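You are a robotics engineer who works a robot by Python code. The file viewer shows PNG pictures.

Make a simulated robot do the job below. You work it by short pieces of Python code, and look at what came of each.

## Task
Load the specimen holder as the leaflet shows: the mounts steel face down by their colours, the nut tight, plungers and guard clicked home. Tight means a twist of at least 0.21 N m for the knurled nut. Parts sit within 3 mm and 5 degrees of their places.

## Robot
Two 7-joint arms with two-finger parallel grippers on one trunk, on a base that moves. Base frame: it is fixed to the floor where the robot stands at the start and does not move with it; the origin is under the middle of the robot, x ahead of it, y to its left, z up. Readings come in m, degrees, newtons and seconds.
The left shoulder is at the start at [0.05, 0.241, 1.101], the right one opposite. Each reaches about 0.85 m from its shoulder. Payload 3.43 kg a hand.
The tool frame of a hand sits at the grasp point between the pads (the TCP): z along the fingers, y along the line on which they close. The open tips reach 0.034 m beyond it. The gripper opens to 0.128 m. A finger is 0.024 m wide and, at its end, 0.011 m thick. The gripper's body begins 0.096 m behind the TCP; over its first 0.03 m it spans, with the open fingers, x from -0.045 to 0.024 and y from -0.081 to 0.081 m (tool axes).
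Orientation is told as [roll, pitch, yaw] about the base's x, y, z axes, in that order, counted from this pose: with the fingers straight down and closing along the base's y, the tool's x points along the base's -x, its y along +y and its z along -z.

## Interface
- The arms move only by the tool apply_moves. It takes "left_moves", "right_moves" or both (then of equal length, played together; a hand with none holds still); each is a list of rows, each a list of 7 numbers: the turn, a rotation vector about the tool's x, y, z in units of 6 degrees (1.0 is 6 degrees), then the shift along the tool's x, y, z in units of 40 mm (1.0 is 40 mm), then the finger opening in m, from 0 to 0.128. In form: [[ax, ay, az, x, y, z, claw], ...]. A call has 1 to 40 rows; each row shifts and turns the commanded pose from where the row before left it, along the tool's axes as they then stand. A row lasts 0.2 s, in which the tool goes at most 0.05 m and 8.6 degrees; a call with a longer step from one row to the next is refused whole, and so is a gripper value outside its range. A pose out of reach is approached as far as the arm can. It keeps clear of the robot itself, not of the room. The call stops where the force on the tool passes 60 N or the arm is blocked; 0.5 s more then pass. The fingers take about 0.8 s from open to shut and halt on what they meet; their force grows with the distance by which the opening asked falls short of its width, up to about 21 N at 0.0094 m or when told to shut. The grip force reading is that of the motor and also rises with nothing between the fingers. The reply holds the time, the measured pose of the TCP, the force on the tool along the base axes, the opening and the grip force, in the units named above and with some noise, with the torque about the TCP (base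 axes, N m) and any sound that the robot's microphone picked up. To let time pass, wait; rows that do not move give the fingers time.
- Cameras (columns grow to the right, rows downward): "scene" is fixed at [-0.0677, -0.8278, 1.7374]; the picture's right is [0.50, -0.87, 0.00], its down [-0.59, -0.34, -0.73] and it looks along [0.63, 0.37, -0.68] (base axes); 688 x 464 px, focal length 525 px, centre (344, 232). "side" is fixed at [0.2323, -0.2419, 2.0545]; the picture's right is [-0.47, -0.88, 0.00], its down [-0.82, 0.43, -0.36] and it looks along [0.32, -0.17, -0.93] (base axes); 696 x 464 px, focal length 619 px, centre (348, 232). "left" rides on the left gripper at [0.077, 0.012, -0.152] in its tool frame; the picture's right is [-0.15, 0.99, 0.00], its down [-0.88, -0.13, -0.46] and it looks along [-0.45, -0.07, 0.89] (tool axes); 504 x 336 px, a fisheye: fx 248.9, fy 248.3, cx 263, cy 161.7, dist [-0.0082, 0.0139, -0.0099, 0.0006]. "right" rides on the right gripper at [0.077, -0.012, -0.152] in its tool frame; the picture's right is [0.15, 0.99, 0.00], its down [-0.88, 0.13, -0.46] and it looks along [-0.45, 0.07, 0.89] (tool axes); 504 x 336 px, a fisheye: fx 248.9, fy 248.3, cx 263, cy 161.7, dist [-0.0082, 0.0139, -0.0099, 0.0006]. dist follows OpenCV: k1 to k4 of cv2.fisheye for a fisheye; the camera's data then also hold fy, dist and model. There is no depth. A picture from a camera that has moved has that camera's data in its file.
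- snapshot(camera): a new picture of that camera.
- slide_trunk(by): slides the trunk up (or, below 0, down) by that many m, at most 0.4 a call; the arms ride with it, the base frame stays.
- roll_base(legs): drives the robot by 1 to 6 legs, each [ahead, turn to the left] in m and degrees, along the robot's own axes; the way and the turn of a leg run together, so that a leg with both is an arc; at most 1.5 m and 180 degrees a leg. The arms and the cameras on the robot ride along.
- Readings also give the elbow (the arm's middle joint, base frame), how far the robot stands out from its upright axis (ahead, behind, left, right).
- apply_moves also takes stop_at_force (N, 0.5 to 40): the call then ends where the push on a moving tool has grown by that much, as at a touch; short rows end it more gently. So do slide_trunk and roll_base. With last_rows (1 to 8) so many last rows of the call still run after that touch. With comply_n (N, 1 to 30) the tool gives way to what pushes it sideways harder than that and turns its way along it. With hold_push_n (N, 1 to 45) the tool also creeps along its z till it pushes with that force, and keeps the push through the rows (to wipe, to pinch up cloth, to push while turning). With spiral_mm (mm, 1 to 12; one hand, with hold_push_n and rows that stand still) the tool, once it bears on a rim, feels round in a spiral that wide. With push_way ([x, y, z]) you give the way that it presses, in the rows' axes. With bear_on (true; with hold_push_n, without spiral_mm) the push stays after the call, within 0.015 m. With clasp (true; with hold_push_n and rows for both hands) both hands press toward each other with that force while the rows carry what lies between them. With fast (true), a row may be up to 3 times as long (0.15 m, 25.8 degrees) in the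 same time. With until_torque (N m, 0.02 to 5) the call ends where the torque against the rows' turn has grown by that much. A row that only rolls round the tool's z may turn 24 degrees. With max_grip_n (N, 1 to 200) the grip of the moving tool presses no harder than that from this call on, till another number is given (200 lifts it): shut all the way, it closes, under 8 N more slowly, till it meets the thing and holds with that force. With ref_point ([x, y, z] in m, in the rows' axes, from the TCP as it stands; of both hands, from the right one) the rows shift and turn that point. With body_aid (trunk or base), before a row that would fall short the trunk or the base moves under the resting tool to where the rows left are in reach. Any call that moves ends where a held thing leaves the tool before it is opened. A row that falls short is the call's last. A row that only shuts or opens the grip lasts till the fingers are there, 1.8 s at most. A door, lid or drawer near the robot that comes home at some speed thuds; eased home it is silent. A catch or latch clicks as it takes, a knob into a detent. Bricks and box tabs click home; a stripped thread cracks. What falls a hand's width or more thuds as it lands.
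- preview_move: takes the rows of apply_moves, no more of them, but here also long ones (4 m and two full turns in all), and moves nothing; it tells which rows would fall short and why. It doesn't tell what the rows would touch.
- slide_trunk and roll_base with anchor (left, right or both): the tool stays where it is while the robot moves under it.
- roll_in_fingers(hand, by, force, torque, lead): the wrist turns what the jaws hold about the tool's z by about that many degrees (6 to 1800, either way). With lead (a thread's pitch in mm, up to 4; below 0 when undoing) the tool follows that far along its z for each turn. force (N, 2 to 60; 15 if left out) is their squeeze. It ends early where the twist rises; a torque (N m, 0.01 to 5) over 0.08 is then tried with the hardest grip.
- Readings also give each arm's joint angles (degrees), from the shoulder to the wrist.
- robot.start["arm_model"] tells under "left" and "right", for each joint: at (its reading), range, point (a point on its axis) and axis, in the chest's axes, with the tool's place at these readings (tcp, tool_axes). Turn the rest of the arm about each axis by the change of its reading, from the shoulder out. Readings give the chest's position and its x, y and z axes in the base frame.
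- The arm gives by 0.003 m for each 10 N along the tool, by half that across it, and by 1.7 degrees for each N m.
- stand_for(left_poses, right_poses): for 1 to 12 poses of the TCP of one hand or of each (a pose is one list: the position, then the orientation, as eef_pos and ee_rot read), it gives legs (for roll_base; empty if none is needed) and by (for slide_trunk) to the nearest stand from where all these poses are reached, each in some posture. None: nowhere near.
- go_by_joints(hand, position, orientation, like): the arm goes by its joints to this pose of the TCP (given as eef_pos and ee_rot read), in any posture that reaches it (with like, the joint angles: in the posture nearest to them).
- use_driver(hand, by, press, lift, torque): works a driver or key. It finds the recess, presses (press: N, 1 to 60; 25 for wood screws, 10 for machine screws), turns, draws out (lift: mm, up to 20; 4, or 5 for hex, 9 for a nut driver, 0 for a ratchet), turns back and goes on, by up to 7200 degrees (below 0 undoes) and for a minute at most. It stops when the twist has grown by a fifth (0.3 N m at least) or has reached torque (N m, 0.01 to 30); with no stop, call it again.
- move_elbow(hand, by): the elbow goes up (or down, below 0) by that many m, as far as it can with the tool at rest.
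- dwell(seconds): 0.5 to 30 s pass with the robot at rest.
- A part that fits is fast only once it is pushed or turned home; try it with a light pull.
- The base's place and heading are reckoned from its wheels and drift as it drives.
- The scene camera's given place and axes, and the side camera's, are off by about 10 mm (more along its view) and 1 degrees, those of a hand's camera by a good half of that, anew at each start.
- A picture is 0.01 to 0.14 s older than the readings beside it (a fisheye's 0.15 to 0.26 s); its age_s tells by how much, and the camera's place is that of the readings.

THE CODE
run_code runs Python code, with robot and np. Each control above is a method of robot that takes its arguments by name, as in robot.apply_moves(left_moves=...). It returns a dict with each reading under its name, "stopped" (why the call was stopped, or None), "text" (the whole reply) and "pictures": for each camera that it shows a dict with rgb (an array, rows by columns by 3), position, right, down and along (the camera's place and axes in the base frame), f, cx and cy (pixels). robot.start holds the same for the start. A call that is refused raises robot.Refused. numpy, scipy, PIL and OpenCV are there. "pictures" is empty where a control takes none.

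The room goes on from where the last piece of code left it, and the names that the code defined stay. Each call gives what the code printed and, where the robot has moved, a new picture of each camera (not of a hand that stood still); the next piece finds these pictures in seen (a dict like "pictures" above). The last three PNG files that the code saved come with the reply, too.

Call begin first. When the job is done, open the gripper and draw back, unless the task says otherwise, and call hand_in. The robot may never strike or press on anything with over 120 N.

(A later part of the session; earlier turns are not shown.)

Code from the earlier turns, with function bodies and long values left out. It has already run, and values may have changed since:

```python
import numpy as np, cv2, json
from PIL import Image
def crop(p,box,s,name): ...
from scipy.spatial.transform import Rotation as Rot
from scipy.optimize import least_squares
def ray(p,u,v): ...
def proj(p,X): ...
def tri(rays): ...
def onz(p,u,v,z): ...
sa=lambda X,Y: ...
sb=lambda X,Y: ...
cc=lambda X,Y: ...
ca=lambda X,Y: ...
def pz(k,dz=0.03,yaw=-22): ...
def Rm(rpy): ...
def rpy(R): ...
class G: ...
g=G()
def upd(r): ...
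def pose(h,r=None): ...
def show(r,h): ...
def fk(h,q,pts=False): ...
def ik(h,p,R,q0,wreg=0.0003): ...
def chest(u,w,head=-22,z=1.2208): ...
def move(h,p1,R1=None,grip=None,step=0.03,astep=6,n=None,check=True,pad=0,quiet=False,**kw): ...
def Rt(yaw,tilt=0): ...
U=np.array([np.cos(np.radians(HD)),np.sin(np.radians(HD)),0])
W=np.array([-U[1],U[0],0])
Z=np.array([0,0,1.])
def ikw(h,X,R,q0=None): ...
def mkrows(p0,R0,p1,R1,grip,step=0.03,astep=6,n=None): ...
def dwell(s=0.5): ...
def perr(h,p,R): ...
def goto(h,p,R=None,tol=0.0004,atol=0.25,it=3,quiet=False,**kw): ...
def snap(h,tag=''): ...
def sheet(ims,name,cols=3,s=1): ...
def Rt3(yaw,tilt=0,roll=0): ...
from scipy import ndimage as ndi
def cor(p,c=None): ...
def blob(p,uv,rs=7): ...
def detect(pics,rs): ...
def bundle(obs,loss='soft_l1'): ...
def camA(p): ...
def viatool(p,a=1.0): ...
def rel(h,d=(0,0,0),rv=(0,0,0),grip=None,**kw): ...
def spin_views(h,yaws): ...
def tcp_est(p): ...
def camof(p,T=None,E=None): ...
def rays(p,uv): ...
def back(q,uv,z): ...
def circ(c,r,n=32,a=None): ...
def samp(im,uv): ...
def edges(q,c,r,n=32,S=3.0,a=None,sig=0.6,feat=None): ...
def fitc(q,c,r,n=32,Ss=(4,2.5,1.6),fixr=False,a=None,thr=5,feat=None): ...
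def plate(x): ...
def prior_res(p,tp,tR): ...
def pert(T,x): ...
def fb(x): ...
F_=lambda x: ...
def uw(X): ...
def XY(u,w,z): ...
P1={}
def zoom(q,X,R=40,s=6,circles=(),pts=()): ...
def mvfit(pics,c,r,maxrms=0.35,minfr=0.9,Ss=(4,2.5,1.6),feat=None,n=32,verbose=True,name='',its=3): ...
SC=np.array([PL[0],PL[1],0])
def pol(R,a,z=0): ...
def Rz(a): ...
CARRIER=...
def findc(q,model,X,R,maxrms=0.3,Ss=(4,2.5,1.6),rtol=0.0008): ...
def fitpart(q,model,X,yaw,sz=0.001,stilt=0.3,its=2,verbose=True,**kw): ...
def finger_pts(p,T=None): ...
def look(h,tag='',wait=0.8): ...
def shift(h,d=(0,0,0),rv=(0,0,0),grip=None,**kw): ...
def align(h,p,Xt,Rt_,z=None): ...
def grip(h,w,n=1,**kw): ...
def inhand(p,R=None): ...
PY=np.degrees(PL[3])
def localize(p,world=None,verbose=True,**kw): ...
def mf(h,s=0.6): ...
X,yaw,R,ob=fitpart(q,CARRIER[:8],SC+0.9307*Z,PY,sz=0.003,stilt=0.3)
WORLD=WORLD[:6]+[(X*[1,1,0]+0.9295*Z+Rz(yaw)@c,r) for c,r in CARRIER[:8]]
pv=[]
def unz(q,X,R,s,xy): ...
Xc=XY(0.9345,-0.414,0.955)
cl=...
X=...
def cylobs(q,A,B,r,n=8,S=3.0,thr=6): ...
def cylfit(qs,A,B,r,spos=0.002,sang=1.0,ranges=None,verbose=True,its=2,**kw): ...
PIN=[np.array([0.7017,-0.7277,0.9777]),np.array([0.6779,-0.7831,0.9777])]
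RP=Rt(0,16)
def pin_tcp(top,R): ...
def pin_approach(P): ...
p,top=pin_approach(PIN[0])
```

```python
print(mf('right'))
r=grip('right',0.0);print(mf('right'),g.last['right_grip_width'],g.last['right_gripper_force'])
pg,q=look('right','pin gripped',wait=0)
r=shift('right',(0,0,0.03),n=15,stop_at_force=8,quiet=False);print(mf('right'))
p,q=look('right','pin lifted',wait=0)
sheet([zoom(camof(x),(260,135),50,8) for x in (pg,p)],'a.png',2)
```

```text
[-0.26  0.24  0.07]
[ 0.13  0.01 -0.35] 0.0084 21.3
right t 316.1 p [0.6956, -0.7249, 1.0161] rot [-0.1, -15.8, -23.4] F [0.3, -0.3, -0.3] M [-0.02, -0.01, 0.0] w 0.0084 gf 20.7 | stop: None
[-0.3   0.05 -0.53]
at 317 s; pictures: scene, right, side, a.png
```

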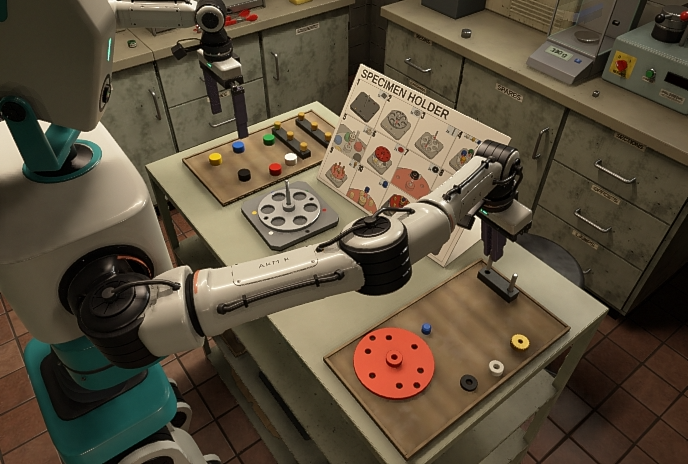

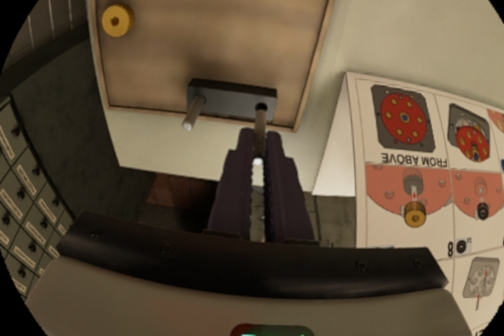

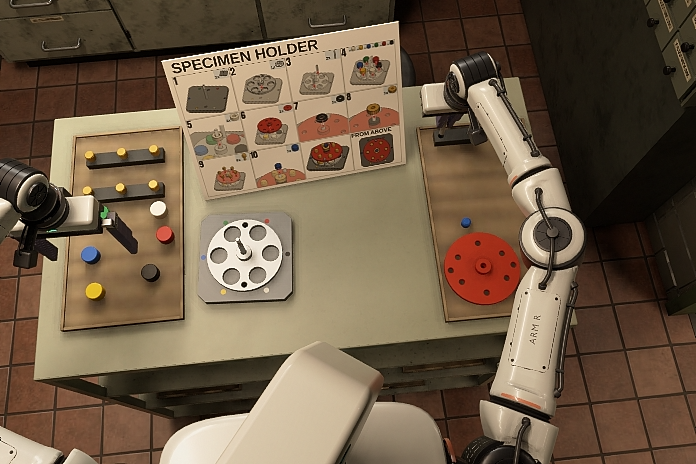

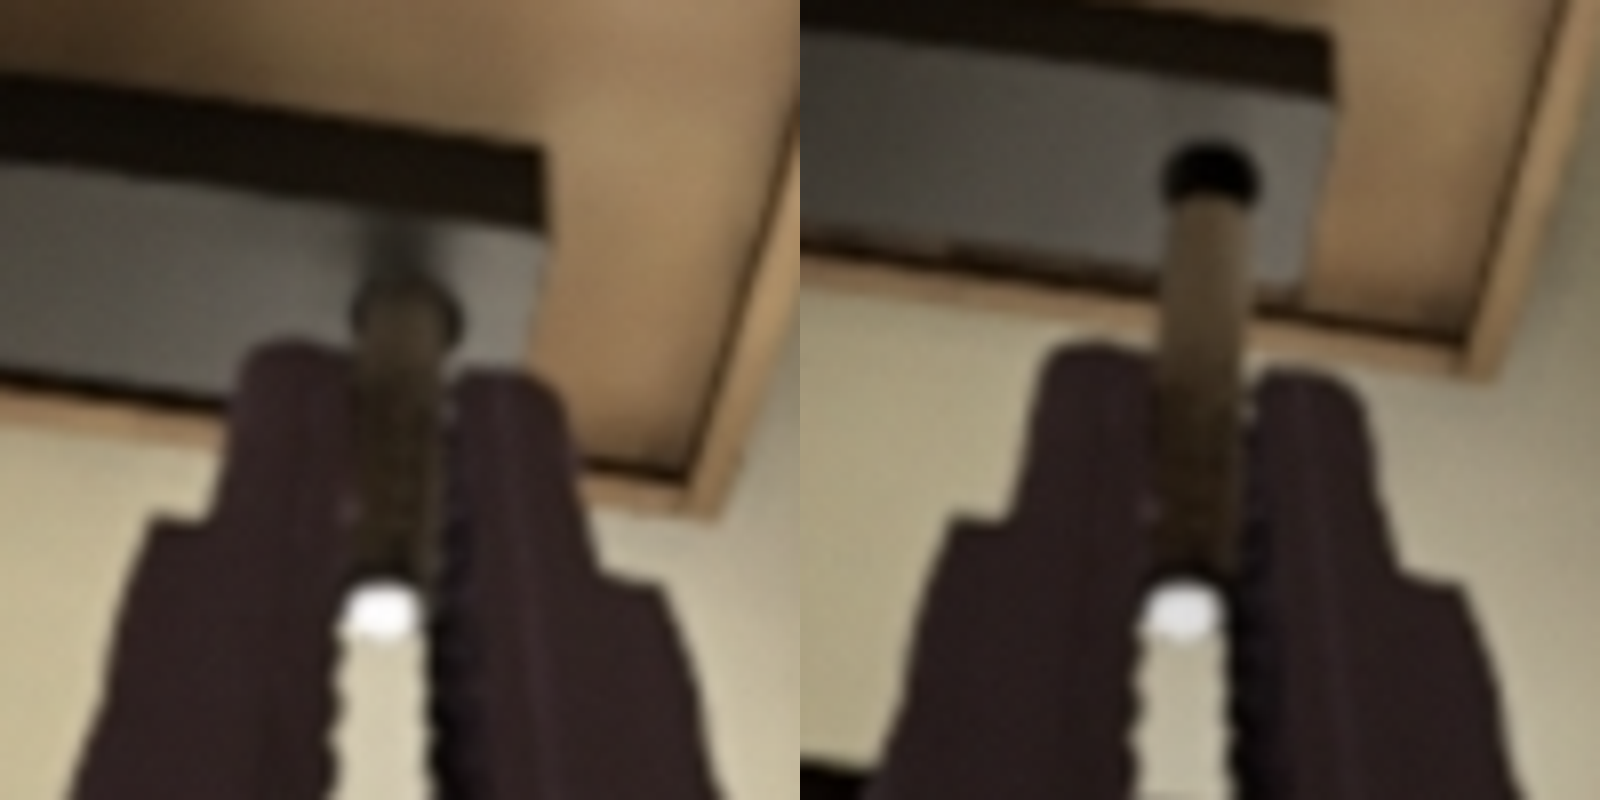

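```python
def bright(p,uv,R=7):
    im=p['rgb'].astype(float).min(2);u,v=int(round(uv[0])),int(round(uv[1]));w=im[v-R:v+R+1,u-R:u+R+1]
    m=w.max();ww=np.clip(w-0.85*m,0,None);yy,xx=np.mgrid[-R:R+1,-R:R+1];return np.array([u+(ww*xx).sum()/ww.sum(),v+(ww*yy).sum()/ww.sum()])
uvt=unz(None or camof(pg),(260,135),50,8,(383,612)) if False else np.array([210+383.5/8-0.5,85+612.5/8-0.5])
topw=back(camof(pg),uvt,0.9777)[0];print(topw,PIN[0])
pin_top=pg['T'][1].T@(topw-pg['T'][0]);pin_ax=pg['T'][1].T@(-Z);print(pin_top,pin_ax)
H=[SC+Rz(PY)@pol(0.061,a)+Rz(PY)@np.zeros(3) for a in (0,180)]
HC=[WORLD[12][0]*[1,1,0],WORLD[13][0]*[1,1,0]];print(H,HC)
HT=[(a+b)/2 for a,b in zip(H,HC)]
def upright(ax_t,yaw):
    "tool orientation that turns the tool-frame axis ax_t straight down, at this yaw"
    R=Rt(yaw,16);a=R@ax_t;v=np.cross(a,-Z);return Rot.from_rotvec(v/max(np.linalg.norm(v),1e-12)*np.arcsin(np.linalg.norm(v))).as_matrix()@R
Rp=upright(pin_ax,20)
move('right',XY(0.74,-0.36,1.03),quiet=True)
move('right',XY(0.72,-0.15,1.07),Rp,quiet=True)
goto('right',HT[0]+1.06*Z-Rp@pin_top,Rp,it=1)
goto('right',HT[0]+1.005*Z-Rp@pin_top,Rp,it=2,step=0.015)
def observer(X,yaw=-75,d=0.127,dz=0.06):
    f=Rz(yaw)@U;goto('left',X-d*f+dz*Z,Rt(yaw,30),it=1,grip=0.08)
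move('left',XY(0.72,0.25,1.05),Rt(-75,30),grip=0.08,quiet=True)
observer(HT[0]+0.96*Z)
def two_views():
    dwell(0.8);pr=look('right',wait=0)[0];pl_=look('left',wait=0)[0];localize(pr);localize(pl_);return pr,pl_
pr,pl_=two_views()
top=pr['T'][0]+pr['T'][1]@pin_top;ax=pr['T'][1]@pin_ax
sheet([zoom(camof(x),top+0.05*ax,45,8,circles=[(top,0.005),(top+0.064*ax,0.005),(HT[0]+0.9295*Z,0.0055)]) for x in (pr,pl_)],'a.png',2)
```

```text
[ 0.70289315 -0.73030074  0.9777    ] [ 0.7017 -0.7277  0.9777]
[-0.00482417  0.00011575  0.0094889 ] [2.72993125e-01 7.26473366e-04 9.62015710e-01]
[array([ 0.71984812, -0.28697588,  0.        ]), array([ 0.6107331 , -0.23240564,  0.        ])] [array([ 0.72016788, -0.28659425,  0.        ]), array([ 0.61082783, -0.23247629,  0.        ])]
right at [0.7119, -0.286, 1.068] [0.0, -15.8, -3.8] err mm [ 0.9 -0.4 -0.2] deg [-0.04 -0.04  0.1 ] it 0 t 323.3 w 0.0084
right at [0.7131, -0.2866, 1.0133] [0.0, -15.8, -3.8] err mm [-0.3  0.2 -0.5] deg [-0.04 -0.04  0.1 ] it 1 t 327.1 w 0.0084
left at [0.7403, -0.1621, 1.0181] [0.2, -30.0, -98.6] err mm [-1.1  0.9  1.9] deg [ 0.03  0.17 -0.2 ] it 0 t 332.4 w 0.0803
loc [ 0.7133 -0.286   1.0131] [-1.000e-02 -1.583e+01 -3.830e+00] d mm [ 0.51 -0.02  0.07] n [4, 7, 8, 10] px 0.1
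loc [ 0.7401 -0.1613  1.0177] [  0.19 -29.89 -98.63] d mm [-0.29  0.44 -0.12] n [0, 1, 2] px 0.06
at 333 s; pictures: scene, right, left, side, a.png
```

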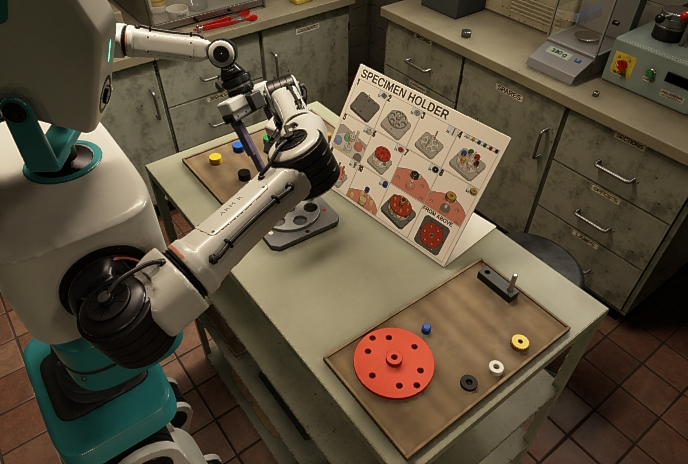

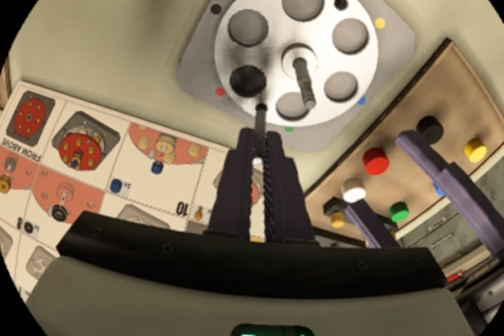

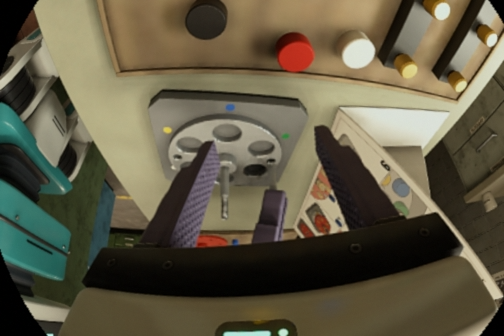

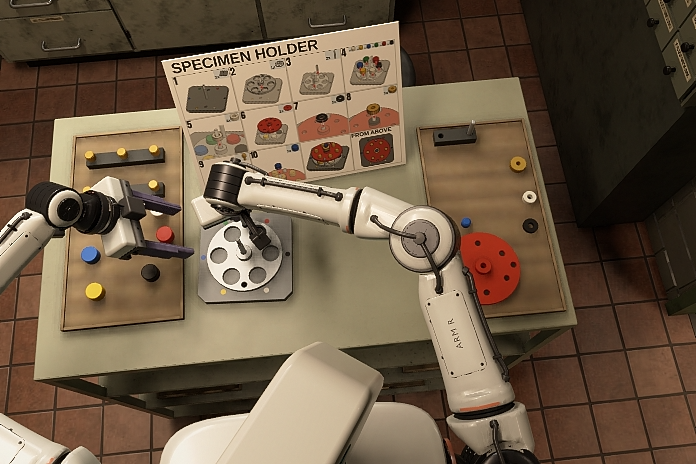

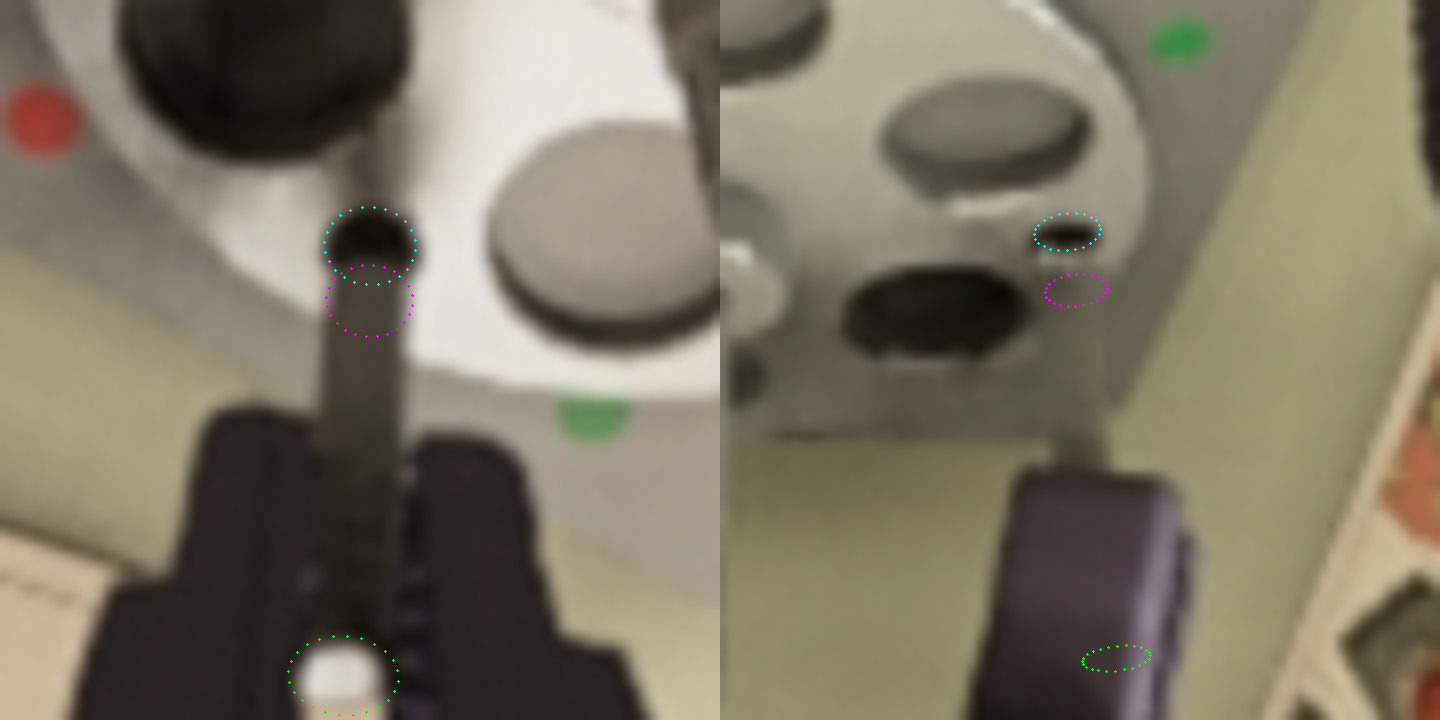

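```python
def sil(q,A,B,r,n=10):
    ax=(B-A)/np.linalg.norm(B-A);o=[]
    for t in np.linspace(0,1,n):
        X=A+t*(B-A);sd=np.cross(ax,X-q['position']);sd/=np.linalg.norm(sd);o+=[(X+sd*r,0.0),(X-sd*r,0.0)]
    return [(a,b,(0,255,0)) for a,b in o]
shift('right',(0,0,0.028),step=0.01)
pr,pl_=two_views()
top=pr['T'][0]+pr['T'][1]@pin_top;ax=pr['T'][1]@pin_ax
A,B=cylfit([camof(pr),camof(pl_)],top+0.034*ax,top+0.060*ax,0.0047,sang=1.5,n=12)
print(A,B,(B-A)/np.linalg.norm(B-A),HT[0])
sheet([zoom(camof(x),top+0.04*ax,35,10,circles=sil(camof(x),A,B,0.0047)+[(B+0.004*ax,0.0035)]) for x in (pr,pl_)],'a.png',2)
```

```text
loc [ 0.7131 -0.2853  1.0402] [ 1.000e-02 -1.582e+01 -3.880e+00] d mm [-0.09  0.53 -0.46] n [7, 8, 10, 11, 12] px 0.13
loc [ 0.7401 -0.1612  1.0177] [  0.19 -29.89 -98.63] d mm [-0.23  0.47 -0.05] n [0, 1, 2] px 0.08
cyl d mm [-2.44 -0.27 -2.47 -0.24] n [12, 12] dia 9.08 px 0.14
[ 0.71791181 -0.28595273  0.99837239] [ 0.71787265 -0.28589571  0.9723724 ] [-0.0015064   0.00219316 -0.99999646] [ 0.720008   -0.28678507  0.        ]
at 336 s; pictures: scene, right, side, a.png
```

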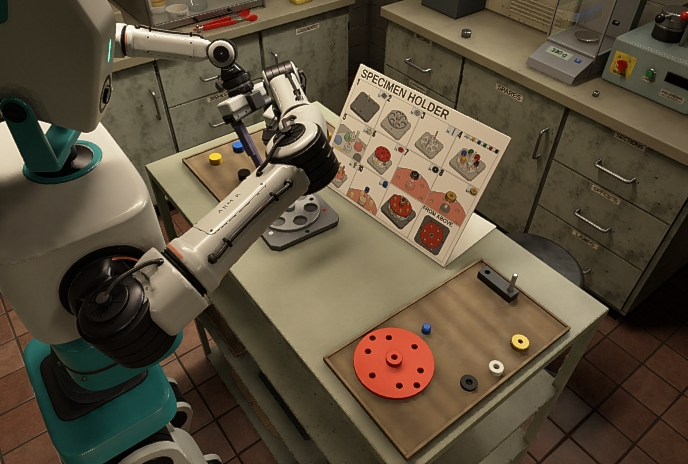

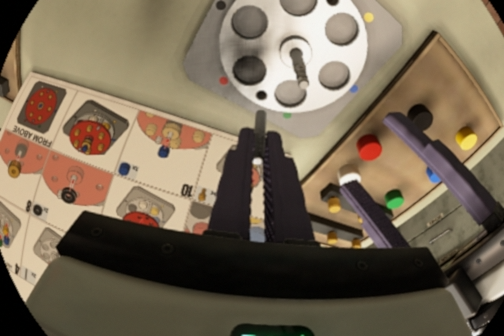

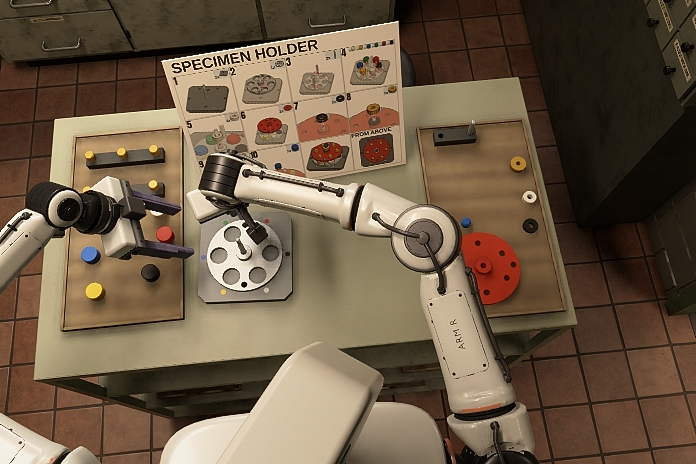

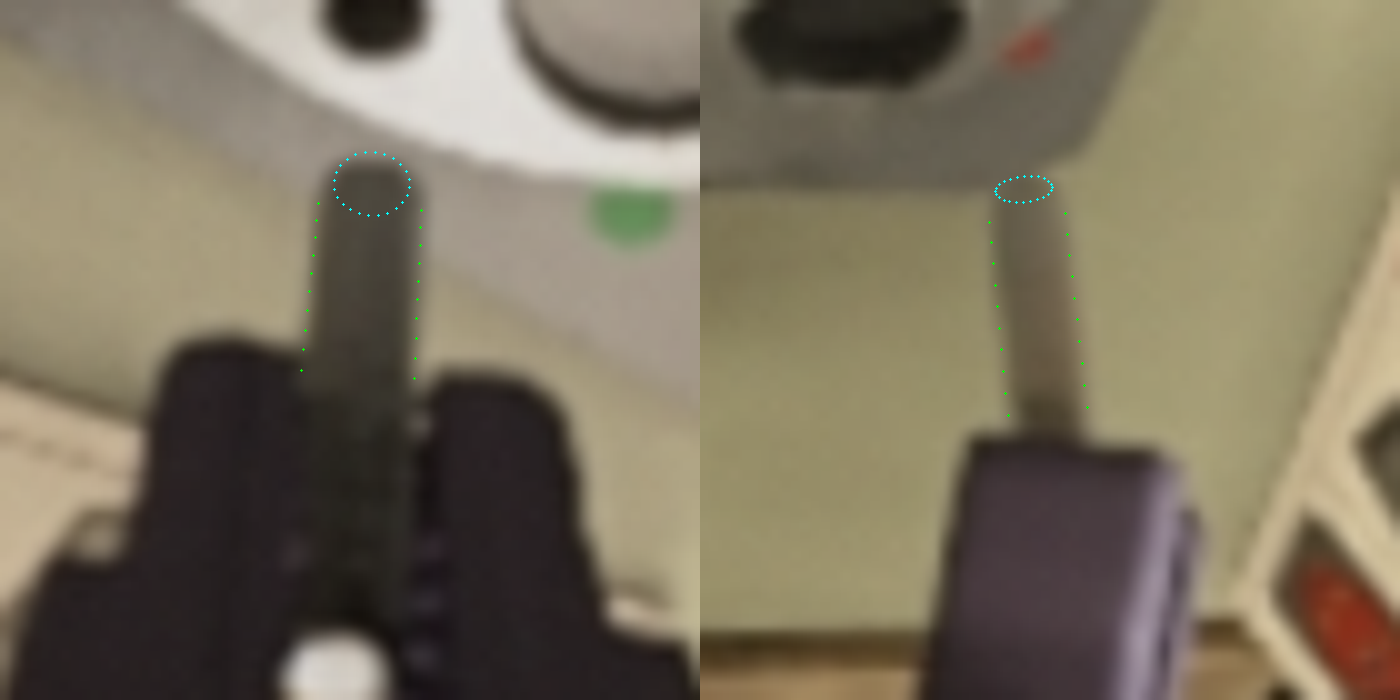

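```python
tipw=B+0.004*(B-A)/np.linalg.norm(B-A)
pin_tip=pr['T'][1].T@(tipw-pr['T'][0]);pin_ax=pr['T'][1].T@((B-A)/np.linalg.norm(B-A));print(pin_tip,pin_ax)
def tip_to(pr,Xt,yaw=20):
    Rp=upright(pin_ax,yaw);Xt=np.asarray(Xt);T=Xt-Rp@pin_tip;align('right',pr,T,Rp,z=T[2])
def tip_check(target):
    pr,pl_=two_views();tip=pr['T'][0]+pr['T'][1]@pin_tip;ax=pr['T'][1]@pin_ax
    print('tip',tip.round(4),'off mm',((tip-target)[:2]*1000).round(2),'ax',ax.round(4))
    sheet([zoom(camof(x),tip,35,10,circles=sil(camof(x),tip-0.03*ax,tip-0.004*ax,0.0047)+[(tip,0.0035),(target+0.9295*Z,0.0055)]) for x in (pr,pl_)],'a.png',2)
    return pr,pl_,tip
tip_to(pr,HT[0]+0.936*Z);pr,pl_,tip=tip_check(HT[0])
if np.linalg.norm((tip-HT[0])[:2])>0.0003:
    tip_to(pr,HT[0]+0.934*Z);pr,pl_,tip=tip_check(HT[0])
```

```text
[ 0.01501047 -0.00023948  0.07038803] [0.27427653 0.00185235 0.96164908]
align [  2.03  -0.76 -32.38] [-0.13 -0.09  0.18]
loc [ 0.7166 -0.2868  1.0085] [ -0.48 -15.96  -3.2 ] d mm [ 0.17  0.39 -0.24] n [7, 8, 10] px 0.06
loc [ 0.7401 -0.1613  1.0176] [  0.17 -29.85 -98.6 ] d mm [-0.28  0.35 -0.17] n [0, 1, 2, 12] px 0.39
tip [ 0.7215 -0.2879  0.9367] off mm [ 1.45 -1.16] ax [ 3.0e-04 -6.2e-03 -1.0e+00]
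align [-1.43  0.74 -2.67] [ 0.35  0.02 -0.37]
loc [ 0.7147 -0.2859  1.0051] [  0.22 -16.15  -3.93] d mm [ 0.27  0.1  -0.28] n [4, 6, 7, 8, 10] px 0.08
loc [ 0.7402 -0.1614  1.0177] [  0.14 -29.84 -98.63] d mm [-0.17  0.35  0.  ] n [0, 1, 2] px 0.08
tip [ 0.7198 -0.2862  0.9334] off mm [-0.19  0.59] ax [ 0.0044  0.0053 -1.    ]
at 339 s; pictures: scene, right, side, a.png
```

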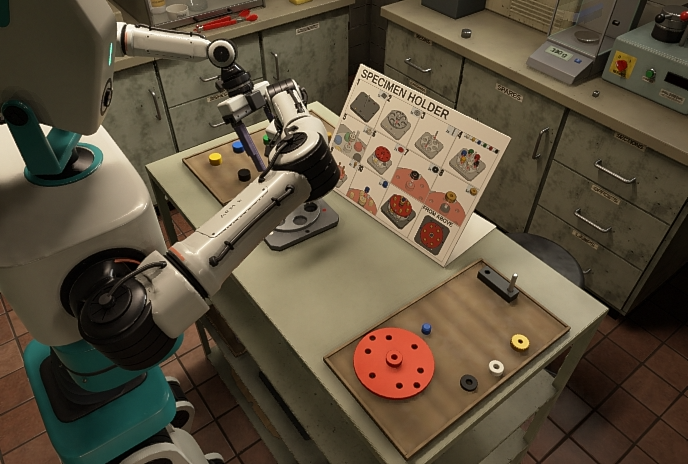

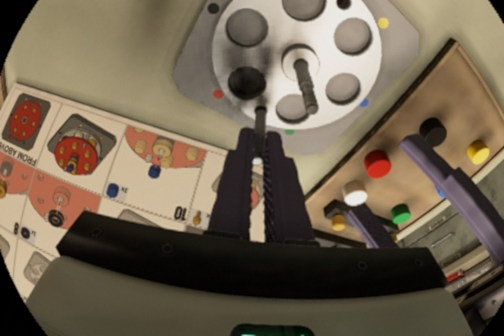

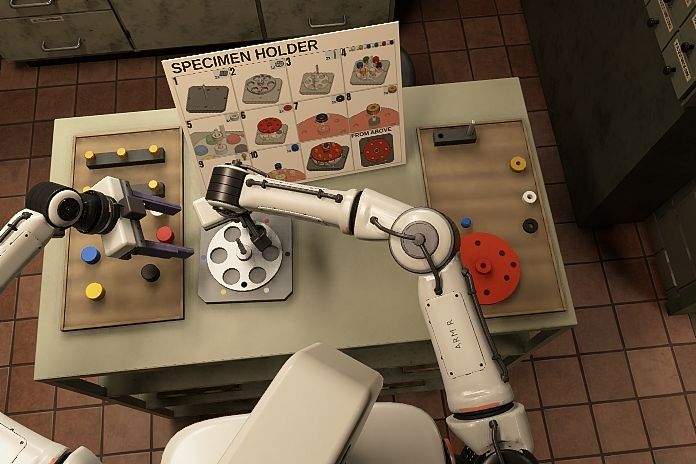

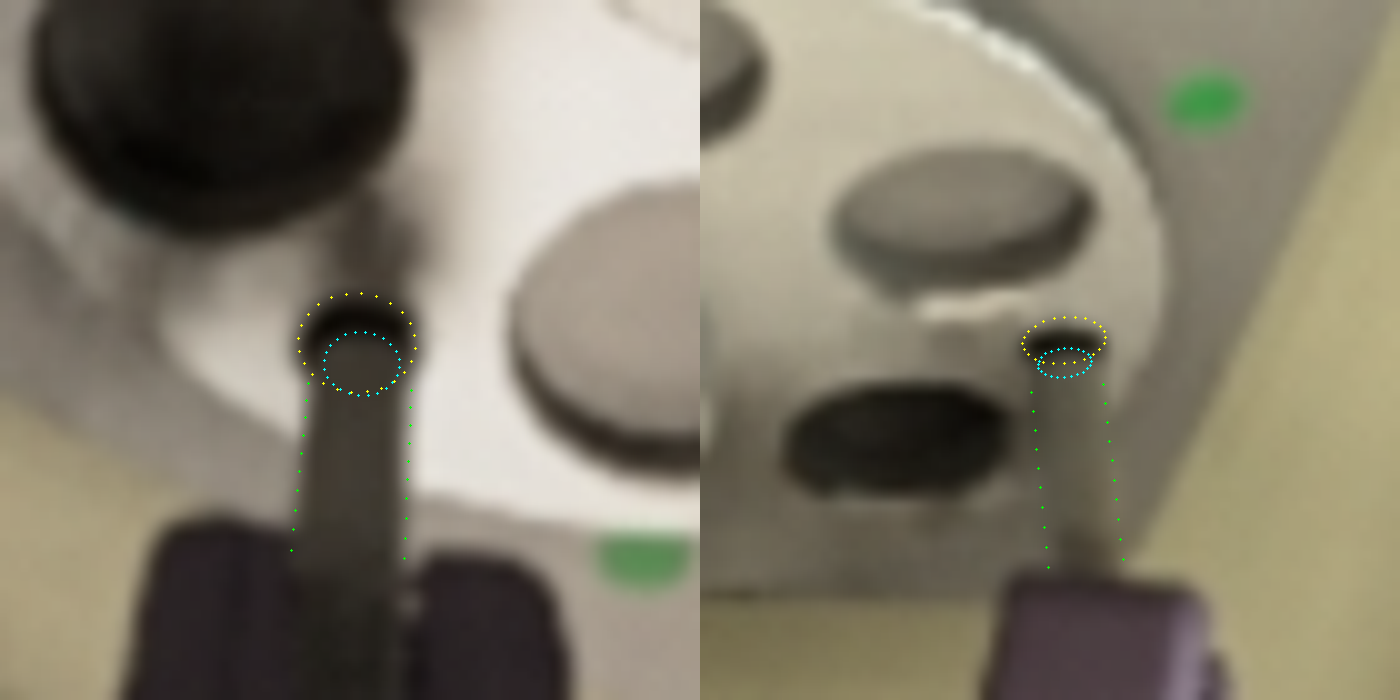

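```python
shift('right',(0.0001,-0.0003,0),(-0.1,0.1,0),check=False);F0=mf('right');print(F0)
r=shift('right',(0,0,-0.028),n=28,stop_at_force=5,quiet=False);print(mf('right'))
pr,pl_,tip=tip_check(HT[0])
```

```text
[-0.3  -0.09 -0.44]
right t 345.9 p [0.7138, -0.2872, 0.9808] rot [0.0, -15.9, -3.9] F [0.1, -0.1, 0.9] M [-0.04, 0.01, -0.01] w 0.0084 gf 21.1 | stop: stopped in row 28 (right hand): the force on the tool changed by as much as was asked; the commanded pose now lies on the row's line, as far along as the tool got
[ 0.18 -0.01  0.3 ]
loc [ 0.7144 -0.2866  0.9808] [  0.04 -15.88  -3.87] d mm [0.37 0.6  0.15] n [4, 5, 7, 8, 10] px 0.13
loc [ 0.7401 -0.1613  1.0177] [  0.19 -29.89 -98.63] d mm [-0.3   0.41 -0.12] n [0, 1, 2] px 0.07
tip [ 0.7192 -0.2871  0.909 ] off mm [-0.78 -0.29] ax [-4.0e-04  2.5e-03 -1.0e+00]
at 347 s; pictures: scene, right, side, a.png
```

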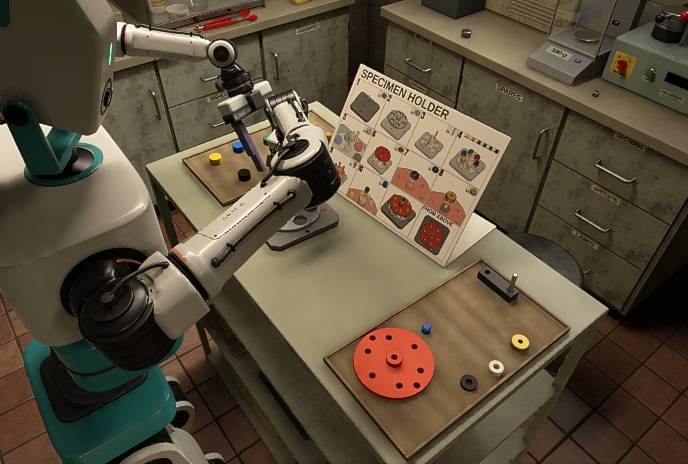

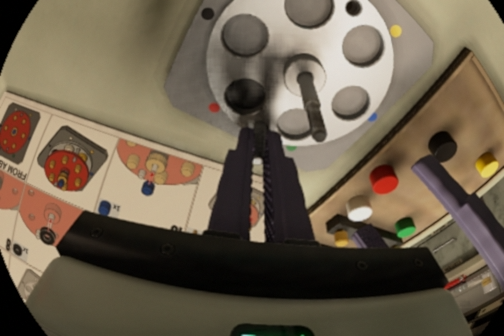

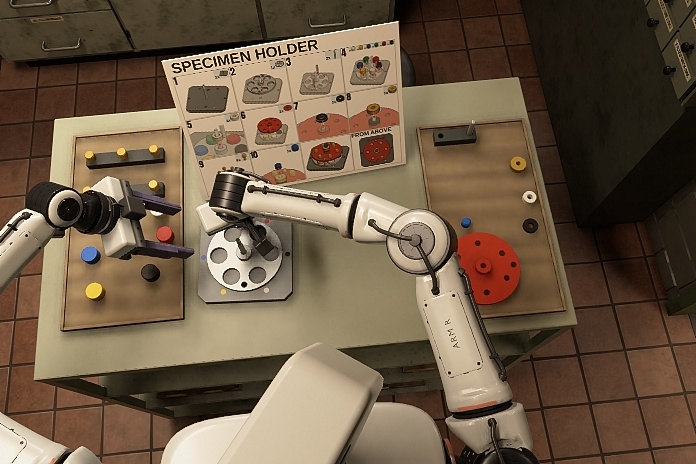

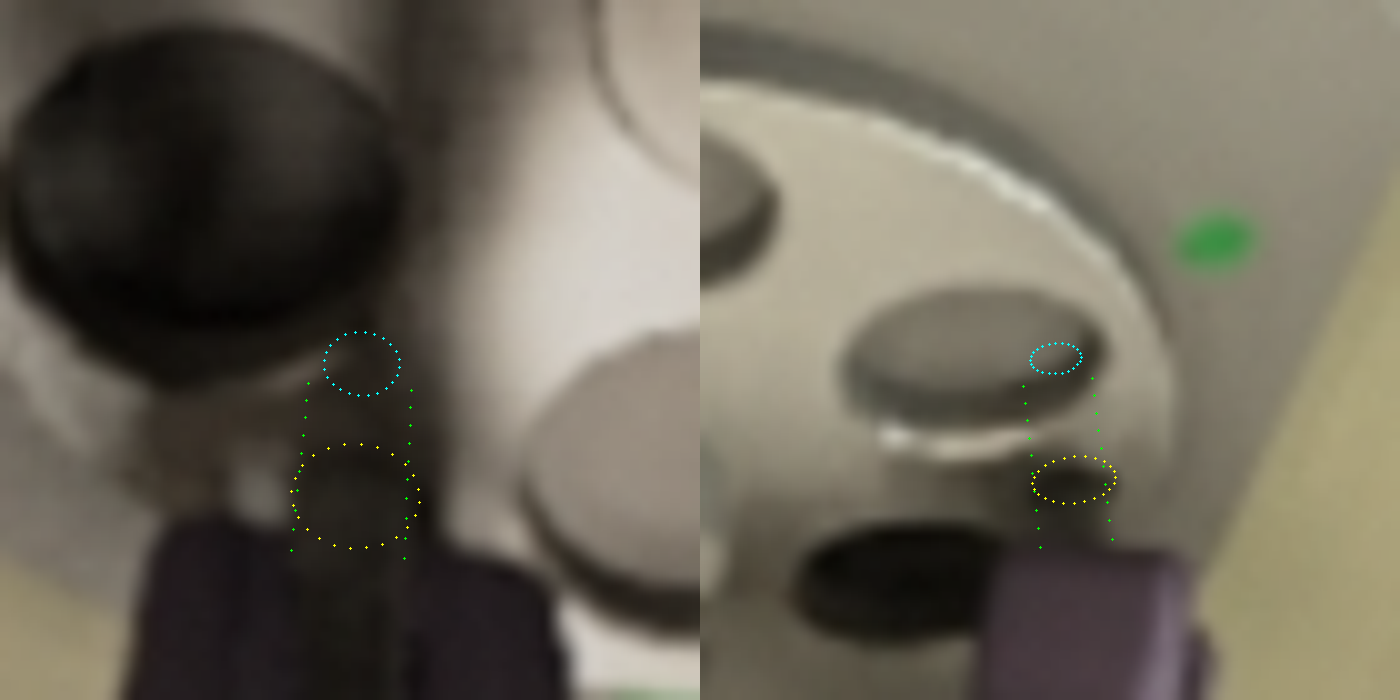

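```python
grip('right',0.03);print(mf('right'))
shift('right',(0,0,0.04),step=0.01);shift('right',(0,0,0.05))
p,q=look('right');localize(p);pl_=look('left',wait=0)[0];localize(pl_)
A,B=cylfit([camof(p),camof(pl_)],HT[0]+0.968*Z,HT[0]+0.94*Z,0.0047,sang=2,n=12);print(A,B)
sheet([zoom(camof(x),HT[0]+0.955*Z,35,10,circles=sil(camof(x),A,B,0.0047)+[(A*[1,1,0]+0.975*Z,0.0035)]) for x in (p,pl_)],'b.png',2)
move('right',XY(0.72,-0.15,1.07),Rt(10,16),quiet=True)
move('right',XY(0.80,-0.42,1.05),RP,quiet=True)
PIN[1][2]=0.979
p,top=pin_approach(PIN[1]);print(p['T'][1].T@(top-0.014*Z-p['T'][0]))
```

```text
[-0.08  0.07  0.15]
loc [ 0.7143 -0.2868  1.0701] [  0.06 -15.89  -3.82] d mm [-0.32  0.03 -0.21] n [0, 6, 7, 8, 11] px 0.1
loc [ 0.7401 -0.1613  1.0177] [  0.19 -29.88 -98.63] d mm [-0.3   0.38 -0.16] n [0, 1, 2] px 0.08
cyl d mm [-4.09 -0.48 -4.28 -0.16] n [12, 1] dia 9.21 px 0.08
[ 0.71591941 -0.28726247  0.968     ] [ 0.71572765 -0.28694506  0.94      ]
right at [0.6704, -0.7803, 1.0246] [-0.1, -16.1, -24.0] err mm [ 1.9 -0.4  1.5] deg [0.13 0.05 0.33] it 1 t 359.2 w 0.0317
right at [0.6714, -0.7827, 0.9863] [0.1, -16.0, -23.6] err mm [ 0.9  2.  -0.2] deg [-0.09  0.04 -0.13] it 0 t 361.3 w 0.0317
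cyl d mm [-0.08 -0.25 -0.08 -0.24] n [6] dia 9.4 px 0.78
[0.00017734 0.00147497 0.02309941]
at 362 s; pictures: scene, right, side, b.png, a.png
```

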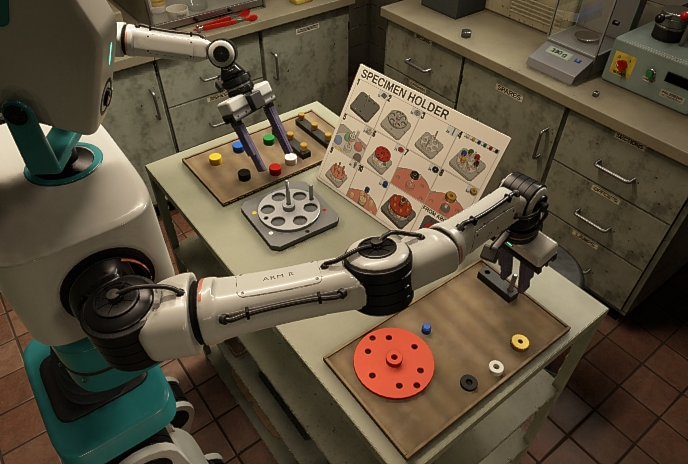

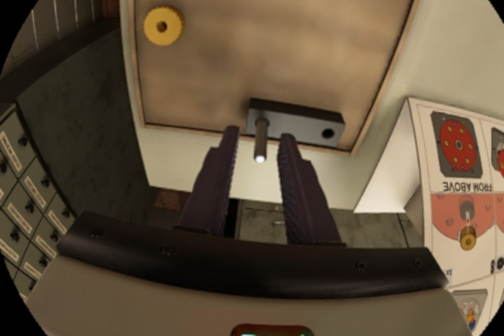

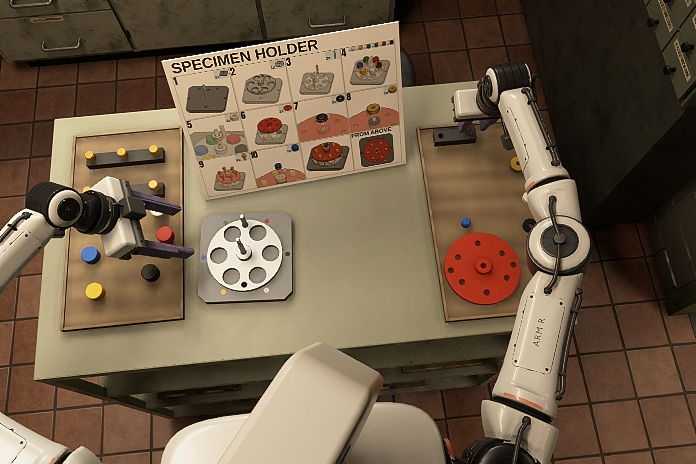

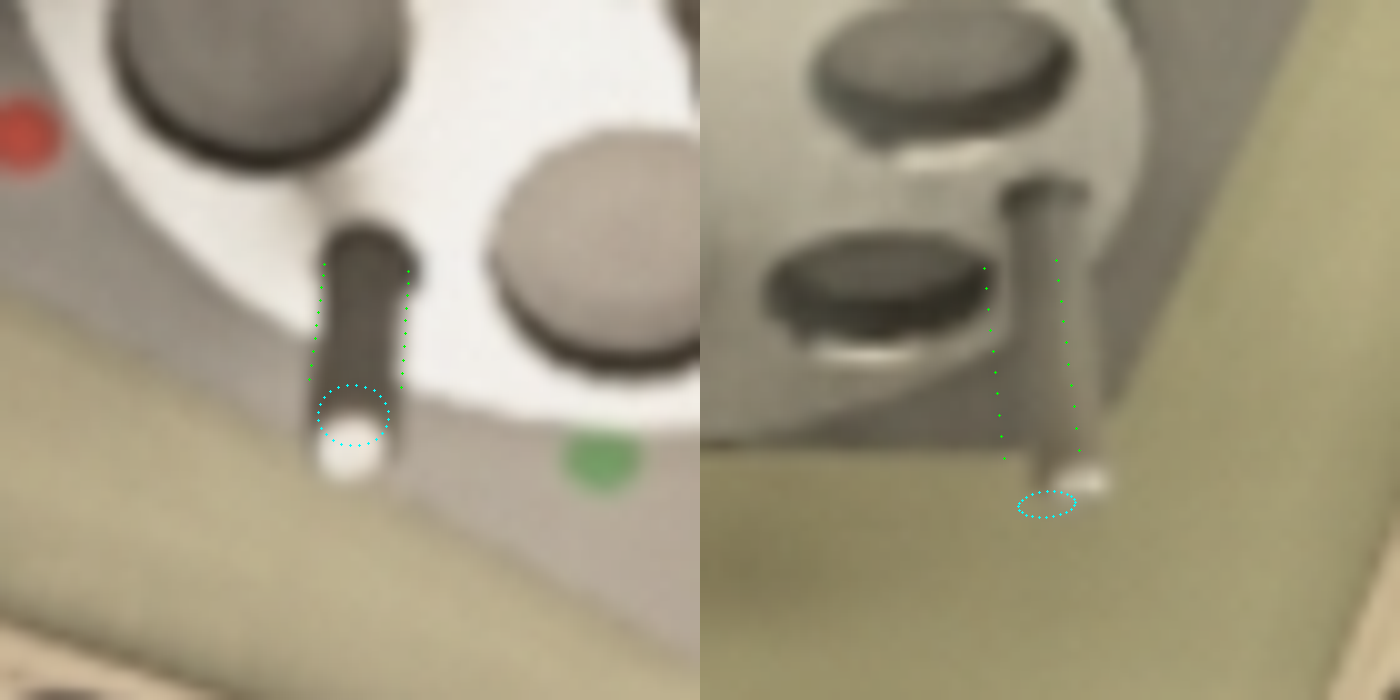

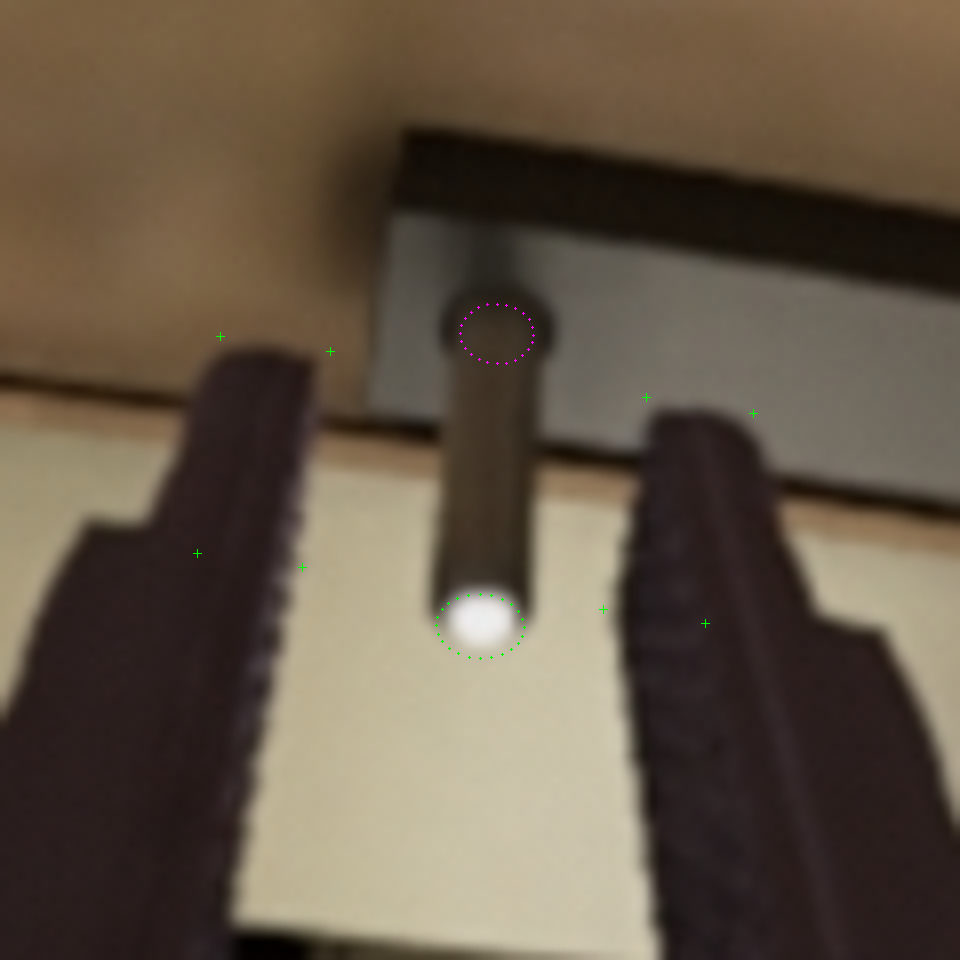

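```python
shift('right',0.0013*W,check=False)
r=grip('right',0.0);print(mf('right'),g.last['right_grip_width'],g.last['right_gripper_force'])
pg,q=look('right','pin gripped',wait=0)
r=shift('right',(0,0,0.03),n=15,stop_at_force=8,quiet=False);print(mf('right'))
pin_ax=pg['T'][1].T@(-Z);pin_tip=pg['T'][1].T@(top*[1,1,0]+0.0003*W+0.9135*Z-pg['T'][0]);pin_tip[1]=-0.0002;print(pin_tip,pin_ax)
Rp=upright(pin_ax,20)
move('right',XY(0.72,-0.38,1.03),quiet=True)
observer(HT[1]+0.96*Z,yaw=-85)
move('right',XY(0.65,-0.12,1.05),Rp,quiet=True)
goto('right',HT[1]+0.968*Z-Rp@pin_tip,Rp,it=2,step=0.015)
pr,pl_=two_views()
tip=pr['T'][0]+pr['T'][1]@pin_tip;ax=pr['T'][1]@pin_ax
A,B=cylfit([camof(pr),camof(pl_)],tip-0.030*ax,tip-0.004*ax,0.0047,sang=1.5,n=12)
print(A,B,(B-A)/np.linalg.norm(B-A),HT[1])
sheet([zoom(camof(x),tip-0.02*ax,35,10,circles=sil(camof(x),A,B,0.0047)+[(B+0.004*ax,0.0035)]) for x in (pr,pl_)],'a.png',2)
```

```text
[ 0.19  0.12 -0.01] 0.0087 21.3
right t 367.5 p [0.6743, -0.781, 1.0161] rot [0.1, -16.0, -23.5] F [-0.1, 0.0, 0.1] M [-0.03, 0.04, 0.01] w 0.0087 gf 21.3 | stop: None
[ 0.09  0.21 -0.63]
[ 0.01459619 -0.0002      0.07286335] [ 2.76978411e-01 -6.24920816e-04  9.60875939e-01]
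left at [0.6522, -0.1126, 1.0204] [0.0, -29.7, -108.6] err mm [-0.7  0.5 -0.4] deg [-0.28  0.1  -0.1 ] it 0 t 372.1 w 0.0803
right at [0.6054, -0.2313, 1.0412] [0.0, -16.1, -3.7] err mm [-0.8 -0.6  0.9] deg [0.04 0.02 0.  ] it 1 t 378.9 w 0.0087
loc [ 0.6049 -0.2319  1.0409] [  0.02 -16.07  -3.71] d mm [-0.4  -0.55 -0.46] n [2, 3, 4, 9, 10, 13] px 0.12
loc [ 0.6518 -0.1128  1.02  ] [ 1.0000e-01 -2.9770e+01 -1.0862e+02] d mm [ 0.2  -0.18 -0.15] n [0, 1, 2] px 0.04
cyl d mm [-2.76 -0.05 -2.85  0.14] n [12, 12] dia 7.99 px 0.22
[ 0.60827902 -0.23253267  0.99689002] [ 0.60818704 -0.23234685  0.97089003] [-0.00353759  0.00714641 -0.99996821] [ 0.61078046 -0.23244097  0.        ]
at 380 s; pictures: scene, right, left, side, a.png
```

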